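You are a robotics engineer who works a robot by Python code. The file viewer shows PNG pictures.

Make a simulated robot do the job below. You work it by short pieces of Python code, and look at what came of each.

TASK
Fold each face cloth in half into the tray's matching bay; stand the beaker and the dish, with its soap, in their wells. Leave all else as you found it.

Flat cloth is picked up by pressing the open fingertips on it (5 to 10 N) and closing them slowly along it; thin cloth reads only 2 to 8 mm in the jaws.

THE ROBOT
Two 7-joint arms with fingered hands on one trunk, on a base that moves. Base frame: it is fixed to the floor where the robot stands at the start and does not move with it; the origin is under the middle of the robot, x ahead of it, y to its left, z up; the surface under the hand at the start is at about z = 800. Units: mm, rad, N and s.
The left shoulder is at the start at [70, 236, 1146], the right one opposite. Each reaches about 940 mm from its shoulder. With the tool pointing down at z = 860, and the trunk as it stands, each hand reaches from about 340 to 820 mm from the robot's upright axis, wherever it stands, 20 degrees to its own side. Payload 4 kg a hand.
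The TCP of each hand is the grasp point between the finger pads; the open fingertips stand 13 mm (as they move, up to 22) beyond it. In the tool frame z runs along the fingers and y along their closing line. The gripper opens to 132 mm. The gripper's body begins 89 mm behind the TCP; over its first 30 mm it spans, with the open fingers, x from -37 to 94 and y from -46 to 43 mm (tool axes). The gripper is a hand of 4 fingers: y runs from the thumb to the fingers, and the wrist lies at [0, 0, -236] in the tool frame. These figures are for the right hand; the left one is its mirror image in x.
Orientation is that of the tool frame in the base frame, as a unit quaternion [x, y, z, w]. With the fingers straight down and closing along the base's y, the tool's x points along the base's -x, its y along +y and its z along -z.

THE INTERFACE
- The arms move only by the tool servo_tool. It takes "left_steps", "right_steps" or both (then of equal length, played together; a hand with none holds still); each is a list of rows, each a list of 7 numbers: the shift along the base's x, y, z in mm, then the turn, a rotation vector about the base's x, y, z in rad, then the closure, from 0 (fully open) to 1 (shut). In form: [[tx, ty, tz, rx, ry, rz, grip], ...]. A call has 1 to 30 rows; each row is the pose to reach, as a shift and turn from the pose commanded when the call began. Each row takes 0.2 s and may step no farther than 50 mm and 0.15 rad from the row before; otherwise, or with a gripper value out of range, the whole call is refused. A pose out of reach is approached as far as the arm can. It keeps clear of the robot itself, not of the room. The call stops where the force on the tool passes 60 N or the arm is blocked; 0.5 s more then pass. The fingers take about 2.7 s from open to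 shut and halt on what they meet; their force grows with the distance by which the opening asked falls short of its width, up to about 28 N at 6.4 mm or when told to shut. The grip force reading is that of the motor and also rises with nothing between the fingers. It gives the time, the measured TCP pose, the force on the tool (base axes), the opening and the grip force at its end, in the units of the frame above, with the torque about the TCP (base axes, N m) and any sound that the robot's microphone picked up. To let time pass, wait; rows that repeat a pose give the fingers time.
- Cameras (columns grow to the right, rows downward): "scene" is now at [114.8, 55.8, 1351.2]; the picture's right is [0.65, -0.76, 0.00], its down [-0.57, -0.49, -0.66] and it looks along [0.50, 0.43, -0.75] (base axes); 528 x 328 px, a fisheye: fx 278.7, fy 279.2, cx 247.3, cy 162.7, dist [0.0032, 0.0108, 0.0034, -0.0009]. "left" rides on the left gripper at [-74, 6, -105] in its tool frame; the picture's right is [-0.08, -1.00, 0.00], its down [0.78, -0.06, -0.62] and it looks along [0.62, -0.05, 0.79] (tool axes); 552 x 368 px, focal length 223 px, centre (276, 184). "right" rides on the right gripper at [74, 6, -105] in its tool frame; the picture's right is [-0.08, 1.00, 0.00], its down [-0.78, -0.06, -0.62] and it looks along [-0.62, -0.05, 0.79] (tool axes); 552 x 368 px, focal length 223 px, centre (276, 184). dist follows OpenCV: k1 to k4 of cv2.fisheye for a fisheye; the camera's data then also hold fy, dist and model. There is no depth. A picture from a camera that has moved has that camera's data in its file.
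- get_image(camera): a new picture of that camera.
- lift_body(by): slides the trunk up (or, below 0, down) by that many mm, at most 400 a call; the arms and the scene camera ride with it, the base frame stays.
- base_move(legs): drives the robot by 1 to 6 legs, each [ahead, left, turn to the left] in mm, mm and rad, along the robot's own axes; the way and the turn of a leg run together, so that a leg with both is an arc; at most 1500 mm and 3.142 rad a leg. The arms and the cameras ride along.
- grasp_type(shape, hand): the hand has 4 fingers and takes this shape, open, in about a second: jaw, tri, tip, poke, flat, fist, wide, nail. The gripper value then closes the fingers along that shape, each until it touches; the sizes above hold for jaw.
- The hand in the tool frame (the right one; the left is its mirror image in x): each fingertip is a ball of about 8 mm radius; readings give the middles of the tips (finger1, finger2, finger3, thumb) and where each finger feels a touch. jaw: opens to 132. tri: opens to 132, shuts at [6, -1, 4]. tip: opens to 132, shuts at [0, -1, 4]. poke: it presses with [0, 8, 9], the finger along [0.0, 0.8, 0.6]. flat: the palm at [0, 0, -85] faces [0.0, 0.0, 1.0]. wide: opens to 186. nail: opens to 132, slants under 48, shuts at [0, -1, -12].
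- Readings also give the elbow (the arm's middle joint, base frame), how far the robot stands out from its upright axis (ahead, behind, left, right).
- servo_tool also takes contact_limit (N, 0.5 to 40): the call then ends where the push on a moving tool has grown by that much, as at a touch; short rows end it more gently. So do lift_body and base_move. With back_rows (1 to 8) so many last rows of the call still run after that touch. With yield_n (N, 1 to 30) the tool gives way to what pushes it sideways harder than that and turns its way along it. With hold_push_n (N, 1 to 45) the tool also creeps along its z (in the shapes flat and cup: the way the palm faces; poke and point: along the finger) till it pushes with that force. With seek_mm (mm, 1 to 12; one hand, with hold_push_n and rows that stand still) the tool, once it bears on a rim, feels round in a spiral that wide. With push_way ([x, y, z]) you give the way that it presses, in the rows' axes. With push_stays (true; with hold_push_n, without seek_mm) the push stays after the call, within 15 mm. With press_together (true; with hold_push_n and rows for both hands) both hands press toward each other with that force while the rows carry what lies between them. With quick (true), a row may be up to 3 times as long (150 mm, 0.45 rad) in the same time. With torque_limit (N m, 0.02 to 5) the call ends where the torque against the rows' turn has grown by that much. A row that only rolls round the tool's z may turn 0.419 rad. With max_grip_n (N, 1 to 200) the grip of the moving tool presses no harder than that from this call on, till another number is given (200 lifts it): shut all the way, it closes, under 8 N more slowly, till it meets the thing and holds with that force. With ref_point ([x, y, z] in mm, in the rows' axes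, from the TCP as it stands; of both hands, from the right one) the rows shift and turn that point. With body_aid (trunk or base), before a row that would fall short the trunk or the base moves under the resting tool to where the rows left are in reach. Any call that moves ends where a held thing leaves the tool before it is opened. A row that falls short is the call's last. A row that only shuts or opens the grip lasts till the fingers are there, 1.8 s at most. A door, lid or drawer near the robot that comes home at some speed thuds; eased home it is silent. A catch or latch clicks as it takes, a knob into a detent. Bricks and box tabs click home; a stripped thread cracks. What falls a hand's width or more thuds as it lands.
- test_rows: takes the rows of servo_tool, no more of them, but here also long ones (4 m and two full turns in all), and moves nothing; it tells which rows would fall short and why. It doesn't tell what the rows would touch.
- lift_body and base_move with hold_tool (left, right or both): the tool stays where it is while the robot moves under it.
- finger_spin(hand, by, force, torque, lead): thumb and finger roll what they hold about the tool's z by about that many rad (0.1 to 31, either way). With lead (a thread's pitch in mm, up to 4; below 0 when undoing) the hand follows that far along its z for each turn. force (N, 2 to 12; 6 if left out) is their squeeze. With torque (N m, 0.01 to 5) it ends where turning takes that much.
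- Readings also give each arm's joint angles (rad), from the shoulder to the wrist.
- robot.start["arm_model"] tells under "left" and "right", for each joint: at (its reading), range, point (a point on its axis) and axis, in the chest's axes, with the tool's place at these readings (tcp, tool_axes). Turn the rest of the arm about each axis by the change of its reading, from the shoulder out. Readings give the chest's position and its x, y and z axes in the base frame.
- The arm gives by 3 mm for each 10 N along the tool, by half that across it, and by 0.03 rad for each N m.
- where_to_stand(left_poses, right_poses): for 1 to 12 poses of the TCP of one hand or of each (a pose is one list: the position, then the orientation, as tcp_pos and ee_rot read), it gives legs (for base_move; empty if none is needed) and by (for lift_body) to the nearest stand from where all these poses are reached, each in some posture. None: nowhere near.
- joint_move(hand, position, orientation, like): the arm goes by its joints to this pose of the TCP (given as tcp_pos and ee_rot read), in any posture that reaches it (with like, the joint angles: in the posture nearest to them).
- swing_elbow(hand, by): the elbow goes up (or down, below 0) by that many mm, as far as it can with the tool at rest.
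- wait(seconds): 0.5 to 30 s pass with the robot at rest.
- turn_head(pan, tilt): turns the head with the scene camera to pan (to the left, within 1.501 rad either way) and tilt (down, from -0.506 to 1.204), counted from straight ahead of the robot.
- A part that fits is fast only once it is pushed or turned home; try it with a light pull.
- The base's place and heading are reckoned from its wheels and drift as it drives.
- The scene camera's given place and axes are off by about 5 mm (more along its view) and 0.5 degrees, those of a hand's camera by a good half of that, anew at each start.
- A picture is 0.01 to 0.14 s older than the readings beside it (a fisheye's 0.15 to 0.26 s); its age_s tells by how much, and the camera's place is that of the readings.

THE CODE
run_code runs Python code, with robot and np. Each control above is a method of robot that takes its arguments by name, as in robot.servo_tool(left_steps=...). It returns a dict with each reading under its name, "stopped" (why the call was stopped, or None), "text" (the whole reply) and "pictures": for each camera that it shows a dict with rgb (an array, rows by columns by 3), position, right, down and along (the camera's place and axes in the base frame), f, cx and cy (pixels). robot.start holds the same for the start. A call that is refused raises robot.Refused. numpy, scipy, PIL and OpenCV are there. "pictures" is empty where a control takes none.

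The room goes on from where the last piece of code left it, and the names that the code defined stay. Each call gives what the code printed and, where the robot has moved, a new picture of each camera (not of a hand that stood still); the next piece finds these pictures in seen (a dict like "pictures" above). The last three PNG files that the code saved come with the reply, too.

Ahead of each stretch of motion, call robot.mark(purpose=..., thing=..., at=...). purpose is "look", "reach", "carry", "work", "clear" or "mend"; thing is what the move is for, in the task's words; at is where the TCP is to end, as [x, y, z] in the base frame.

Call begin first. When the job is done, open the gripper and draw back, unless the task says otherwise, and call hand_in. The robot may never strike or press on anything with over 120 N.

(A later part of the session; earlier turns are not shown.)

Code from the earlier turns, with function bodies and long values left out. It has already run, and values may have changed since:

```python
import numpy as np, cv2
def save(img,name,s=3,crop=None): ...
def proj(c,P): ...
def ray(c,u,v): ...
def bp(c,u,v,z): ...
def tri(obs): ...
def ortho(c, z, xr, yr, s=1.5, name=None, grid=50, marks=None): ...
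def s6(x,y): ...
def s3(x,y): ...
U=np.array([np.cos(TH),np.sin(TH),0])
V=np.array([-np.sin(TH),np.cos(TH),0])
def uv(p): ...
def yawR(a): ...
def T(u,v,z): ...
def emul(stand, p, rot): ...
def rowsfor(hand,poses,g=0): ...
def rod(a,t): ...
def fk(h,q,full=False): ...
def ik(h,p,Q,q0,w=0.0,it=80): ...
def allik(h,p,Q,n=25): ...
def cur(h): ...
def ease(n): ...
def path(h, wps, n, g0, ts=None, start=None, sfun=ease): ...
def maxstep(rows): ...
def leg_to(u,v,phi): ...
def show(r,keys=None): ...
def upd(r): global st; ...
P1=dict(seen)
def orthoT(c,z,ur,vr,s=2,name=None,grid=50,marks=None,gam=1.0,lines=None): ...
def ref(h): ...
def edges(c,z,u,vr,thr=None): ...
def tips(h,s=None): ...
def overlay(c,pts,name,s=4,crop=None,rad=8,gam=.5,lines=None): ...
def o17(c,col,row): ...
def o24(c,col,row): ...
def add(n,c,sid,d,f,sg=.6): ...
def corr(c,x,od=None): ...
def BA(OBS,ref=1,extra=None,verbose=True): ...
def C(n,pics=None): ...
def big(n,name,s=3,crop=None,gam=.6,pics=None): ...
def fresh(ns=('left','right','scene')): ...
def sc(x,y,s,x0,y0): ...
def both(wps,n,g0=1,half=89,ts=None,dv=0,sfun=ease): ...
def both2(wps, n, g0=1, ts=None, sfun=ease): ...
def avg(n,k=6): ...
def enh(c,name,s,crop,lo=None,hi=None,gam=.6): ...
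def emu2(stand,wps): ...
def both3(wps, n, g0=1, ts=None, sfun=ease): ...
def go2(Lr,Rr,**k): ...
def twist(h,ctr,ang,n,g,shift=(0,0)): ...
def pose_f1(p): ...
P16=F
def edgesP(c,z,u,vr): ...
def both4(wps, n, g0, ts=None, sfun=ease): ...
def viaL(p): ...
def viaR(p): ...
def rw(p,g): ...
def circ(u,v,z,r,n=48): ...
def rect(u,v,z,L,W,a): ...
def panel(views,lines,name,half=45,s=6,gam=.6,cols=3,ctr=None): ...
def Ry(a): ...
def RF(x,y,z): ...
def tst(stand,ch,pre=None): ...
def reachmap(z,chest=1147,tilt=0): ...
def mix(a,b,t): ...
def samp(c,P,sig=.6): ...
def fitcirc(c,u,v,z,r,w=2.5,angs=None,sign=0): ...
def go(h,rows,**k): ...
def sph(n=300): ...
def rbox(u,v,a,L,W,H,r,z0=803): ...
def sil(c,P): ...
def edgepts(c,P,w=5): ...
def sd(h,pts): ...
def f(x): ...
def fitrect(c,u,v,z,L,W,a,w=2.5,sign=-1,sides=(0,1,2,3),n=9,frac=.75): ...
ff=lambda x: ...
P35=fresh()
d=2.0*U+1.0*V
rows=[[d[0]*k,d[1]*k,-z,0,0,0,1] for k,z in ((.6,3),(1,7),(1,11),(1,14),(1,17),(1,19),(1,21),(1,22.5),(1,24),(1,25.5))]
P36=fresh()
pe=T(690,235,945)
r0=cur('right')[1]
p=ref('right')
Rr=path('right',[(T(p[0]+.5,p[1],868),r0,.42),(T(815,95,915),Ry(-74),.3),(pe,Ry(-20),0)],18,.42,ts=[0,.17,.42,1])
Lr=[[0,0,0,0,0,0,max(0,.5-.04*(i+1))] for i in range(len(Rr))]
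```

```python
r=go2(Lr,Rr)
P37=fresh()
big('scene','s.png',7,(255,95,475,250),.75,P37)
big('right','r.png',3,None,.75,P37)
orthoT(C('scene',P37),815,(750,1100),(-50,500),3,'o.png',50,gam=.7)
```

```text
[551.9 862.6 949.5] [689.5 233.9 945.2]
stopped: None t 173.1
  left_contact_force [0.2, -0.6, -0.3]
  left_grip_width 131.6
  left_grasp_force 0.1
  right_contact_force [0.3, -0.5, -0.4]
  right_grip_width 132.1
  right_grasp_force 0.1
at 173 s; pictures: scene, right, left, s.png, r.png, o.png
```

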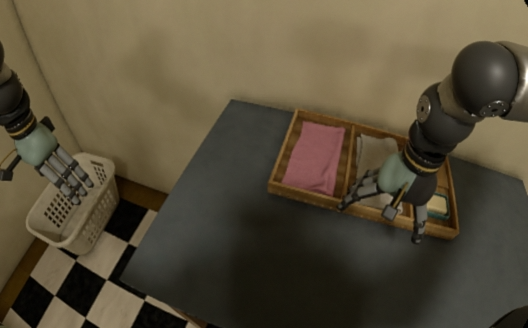

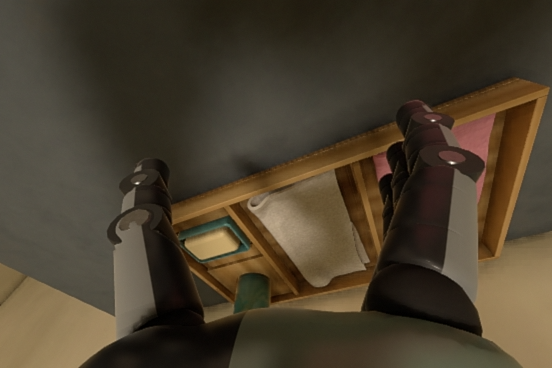

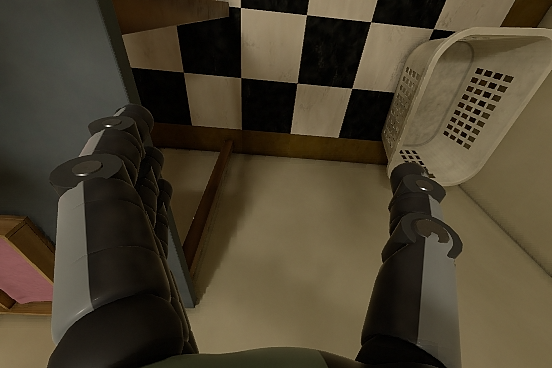

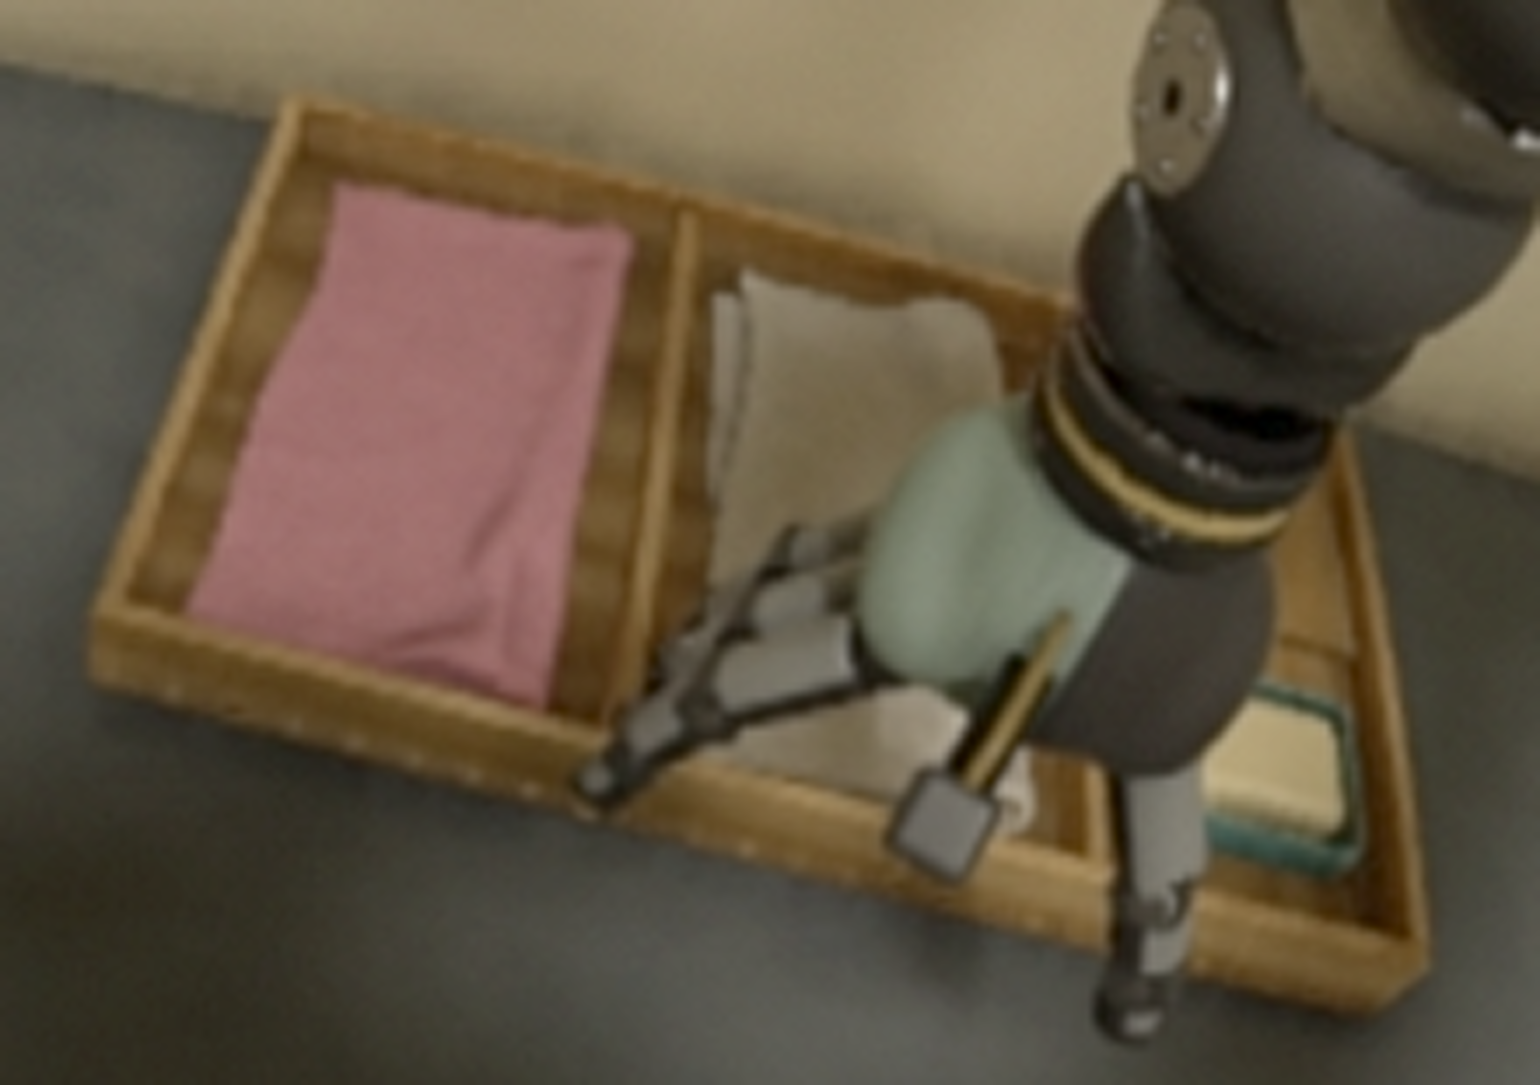

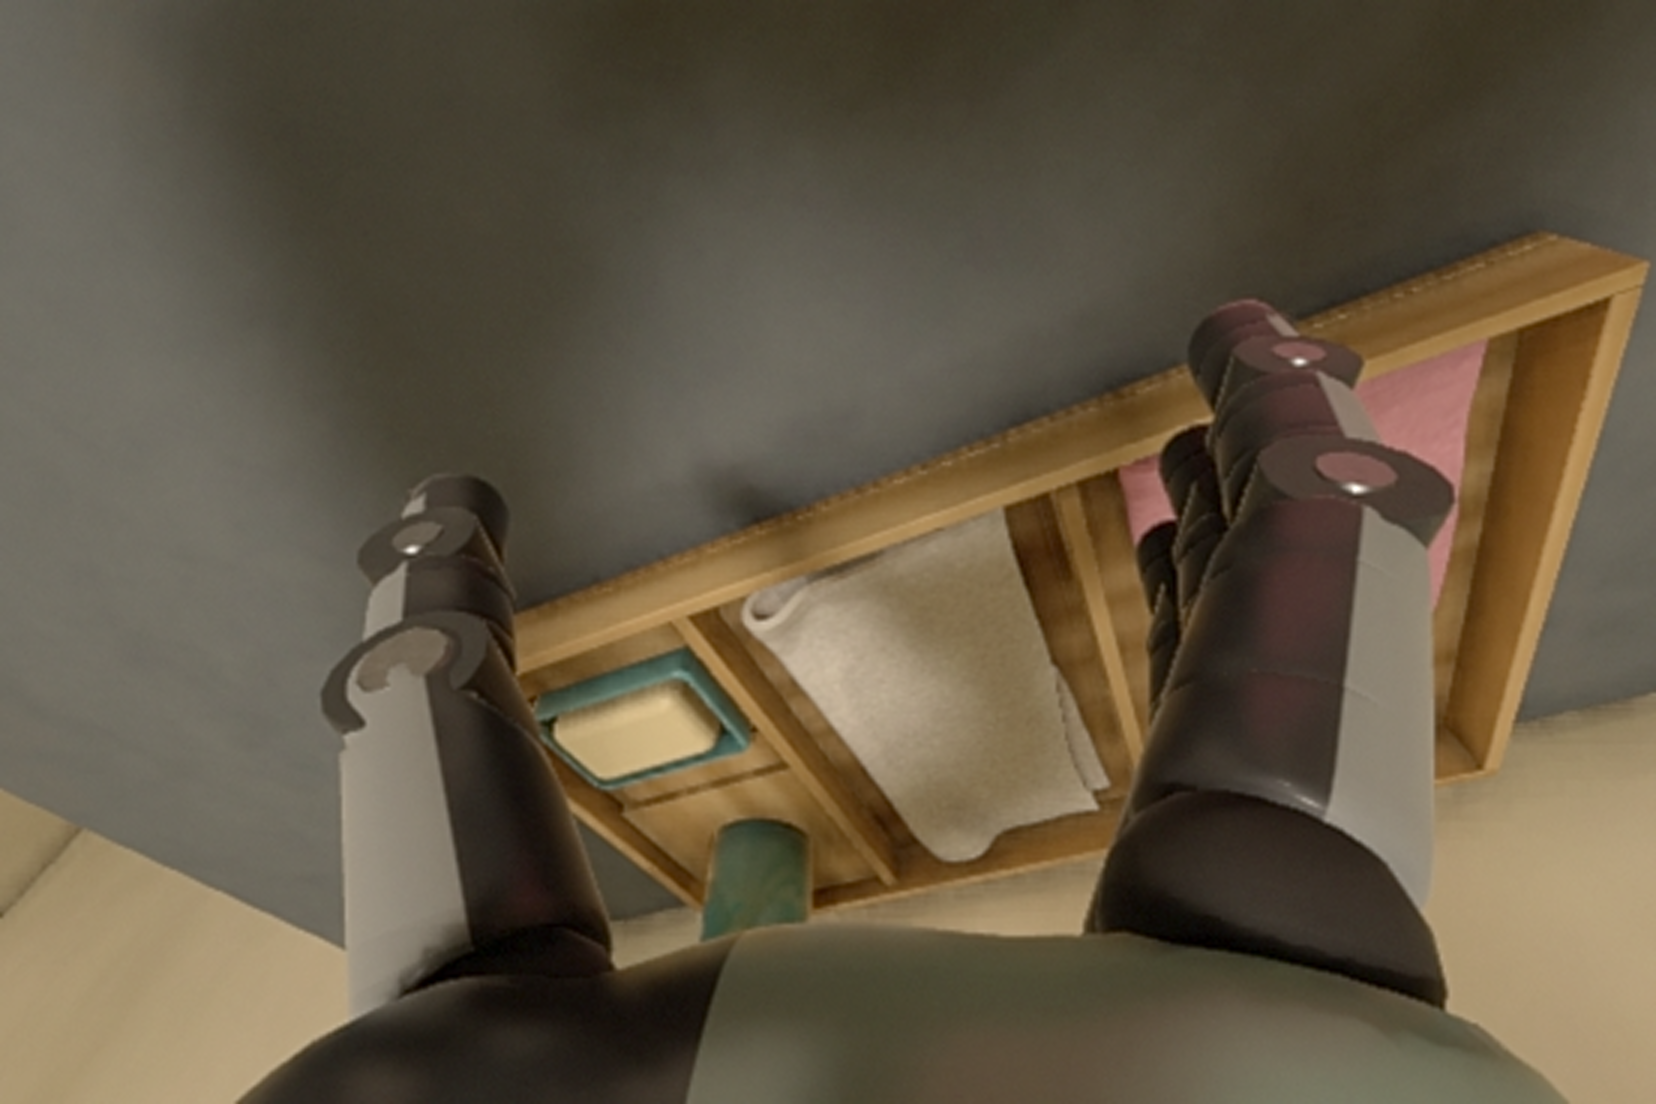

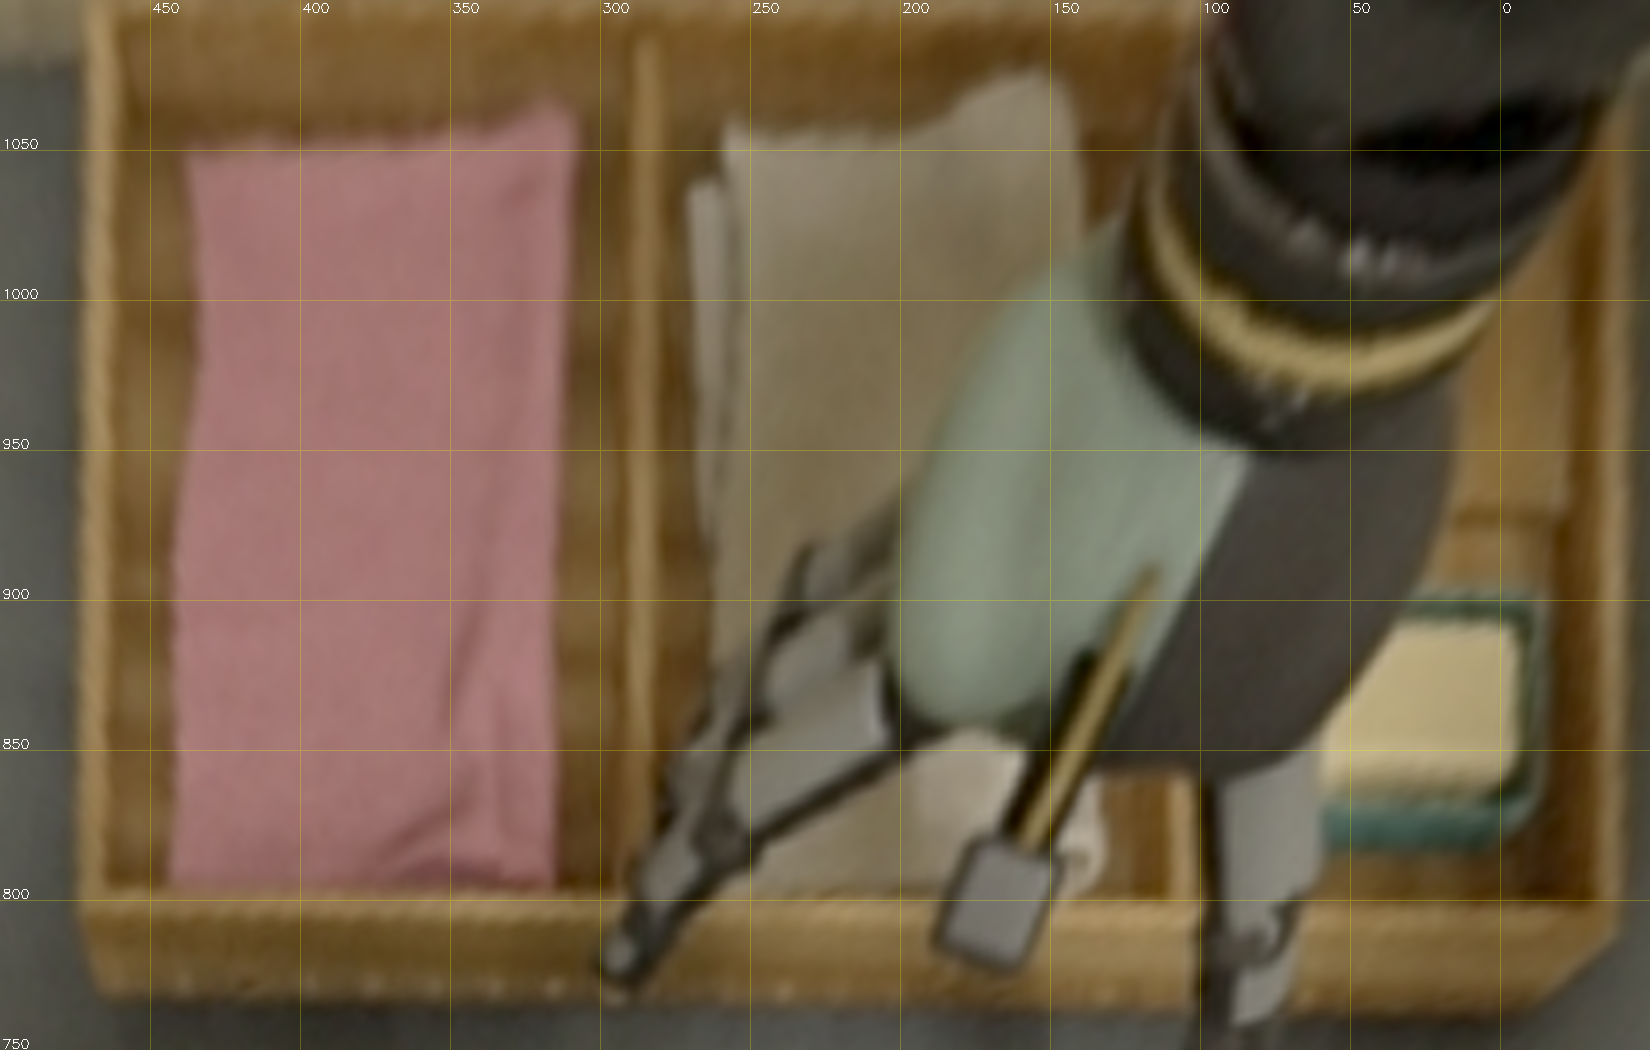

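```python
panel([C('right',P37),C('scene',P36)],[rect(850.3,47.6,832.6,99.7,72,-90.7),circ(990.7,46,825,32.2),circ(990.7,46,906,32.2)],'a.png',half=75,s=6,cols=2)
orthoT(C('scene',P1),809,(430,1100),(-420,720),1.4,'o.png',100,gam=.75)
orthoT(C('scene',P16),809,(750,1100),(-50,500),2.5,'o2.png',100,gam=.75)
```

```text
at 173 s; pictures: a.png, o.png, o2.png
```

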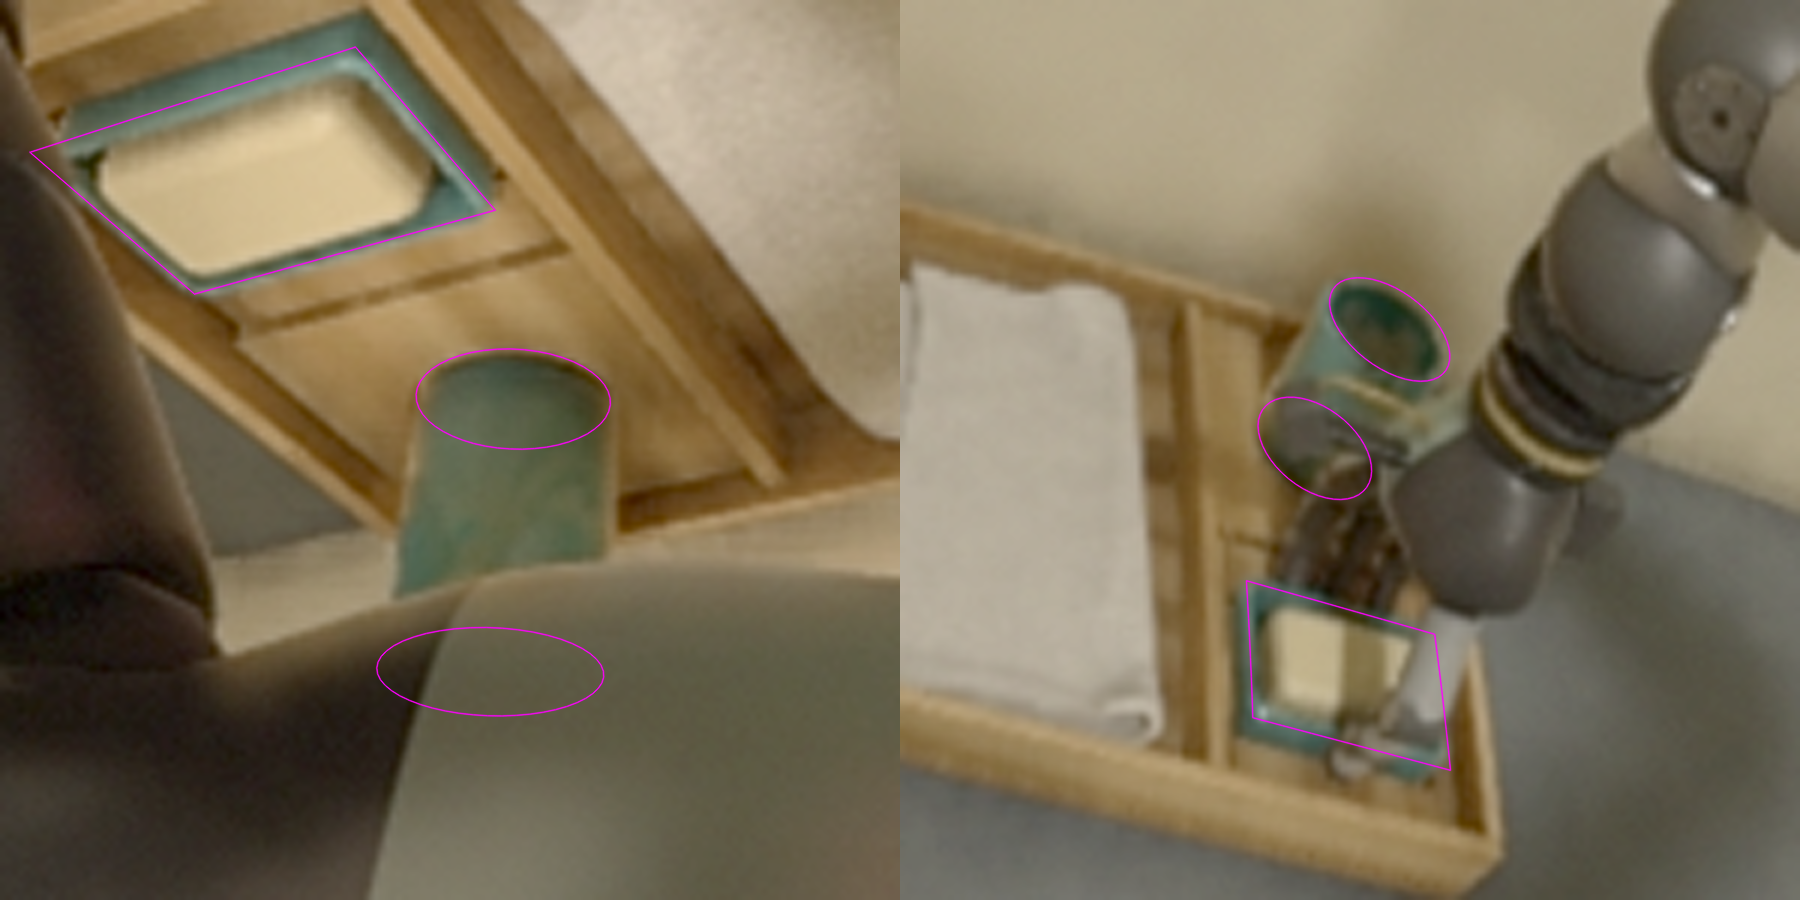

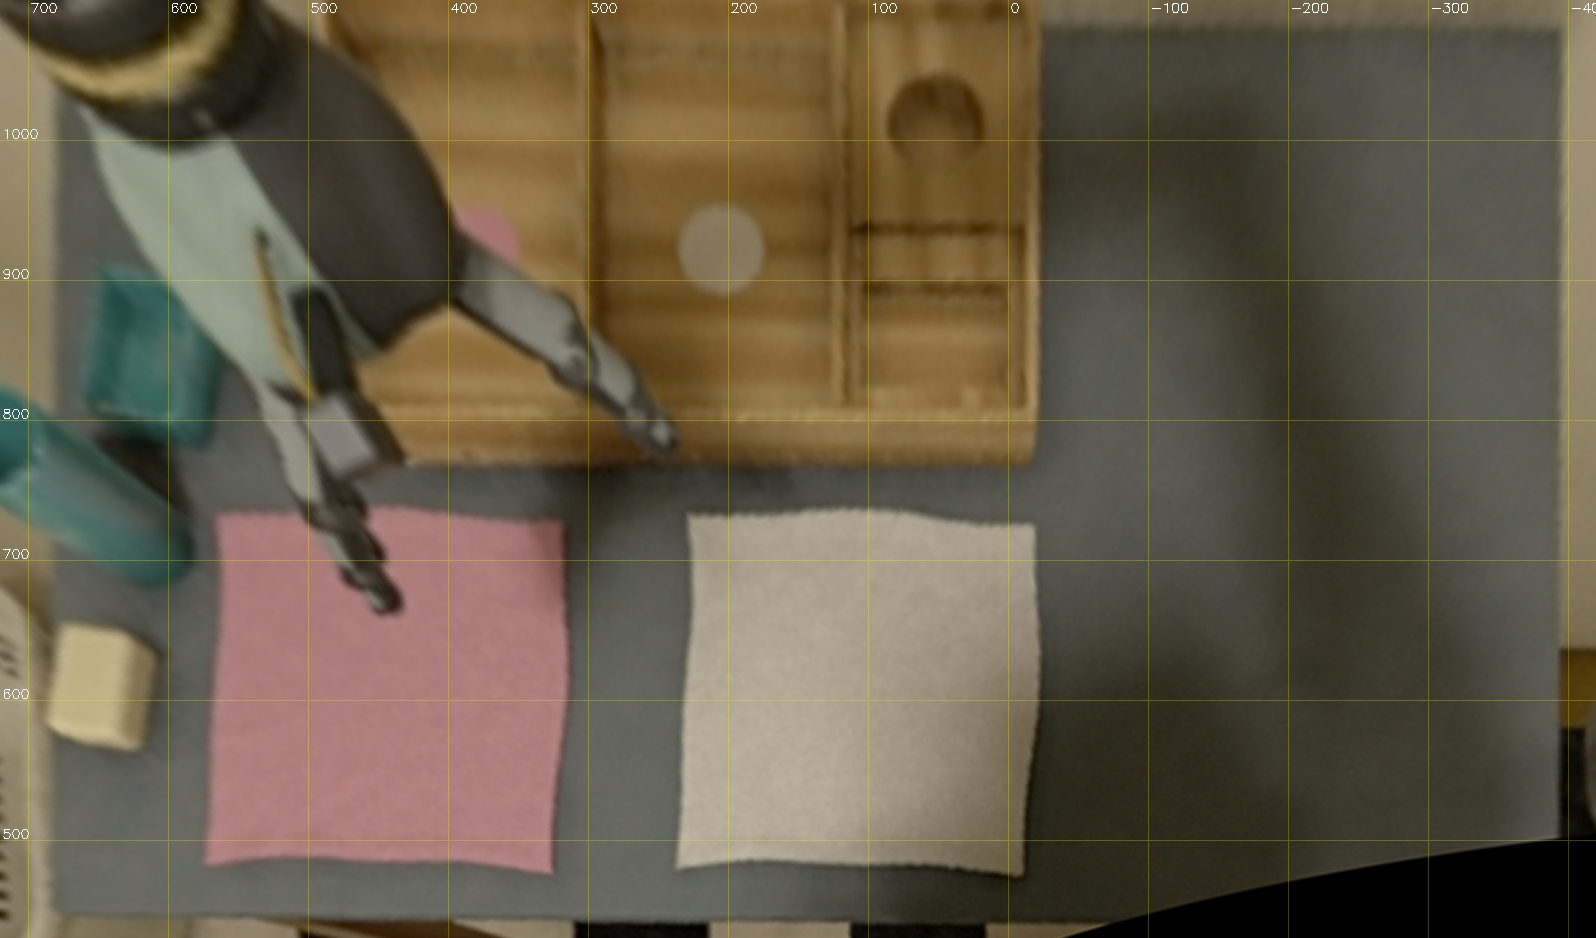

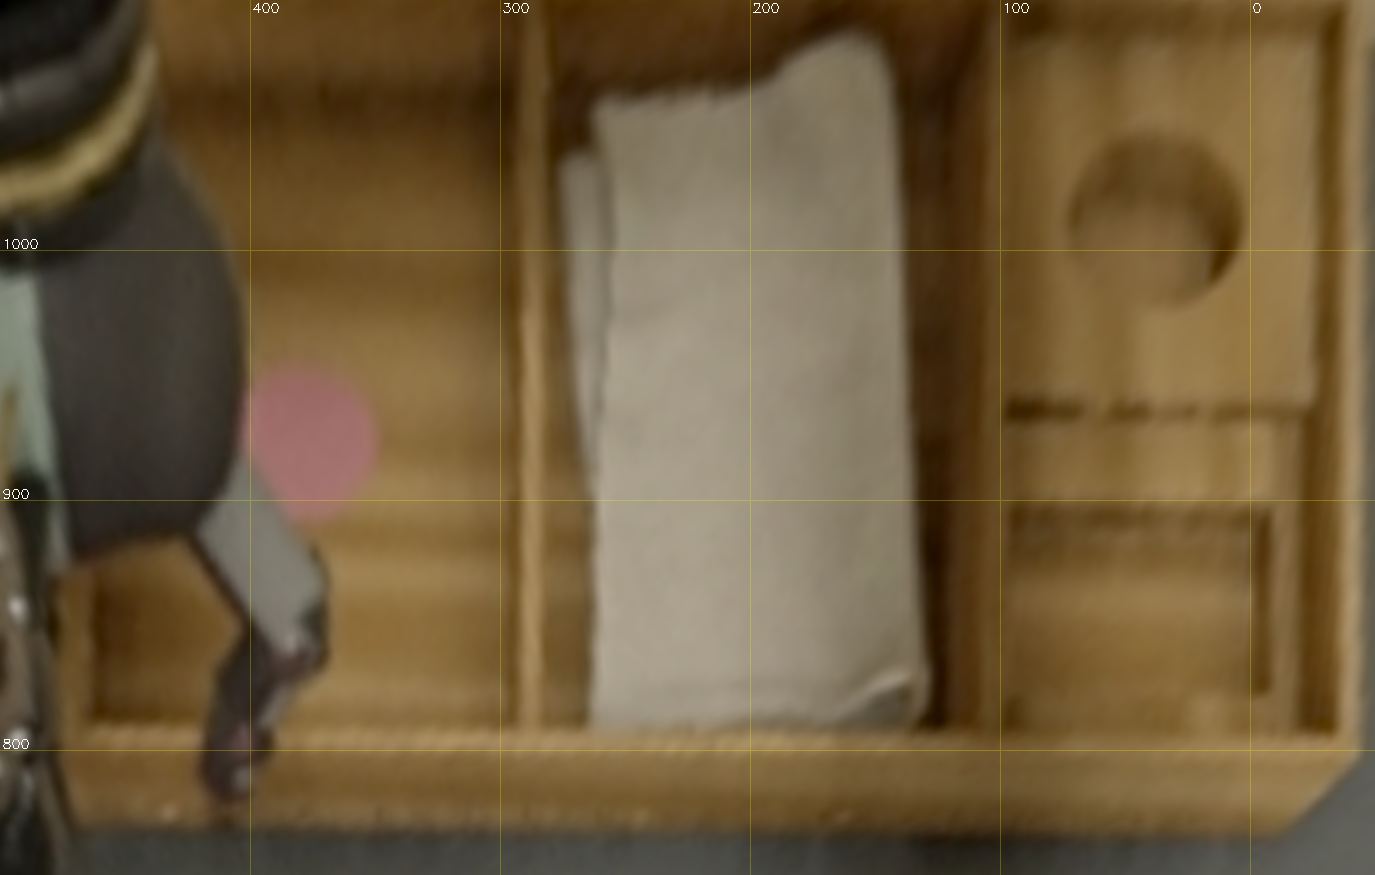

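Request:
hand_in()

```text
Handed in.
```

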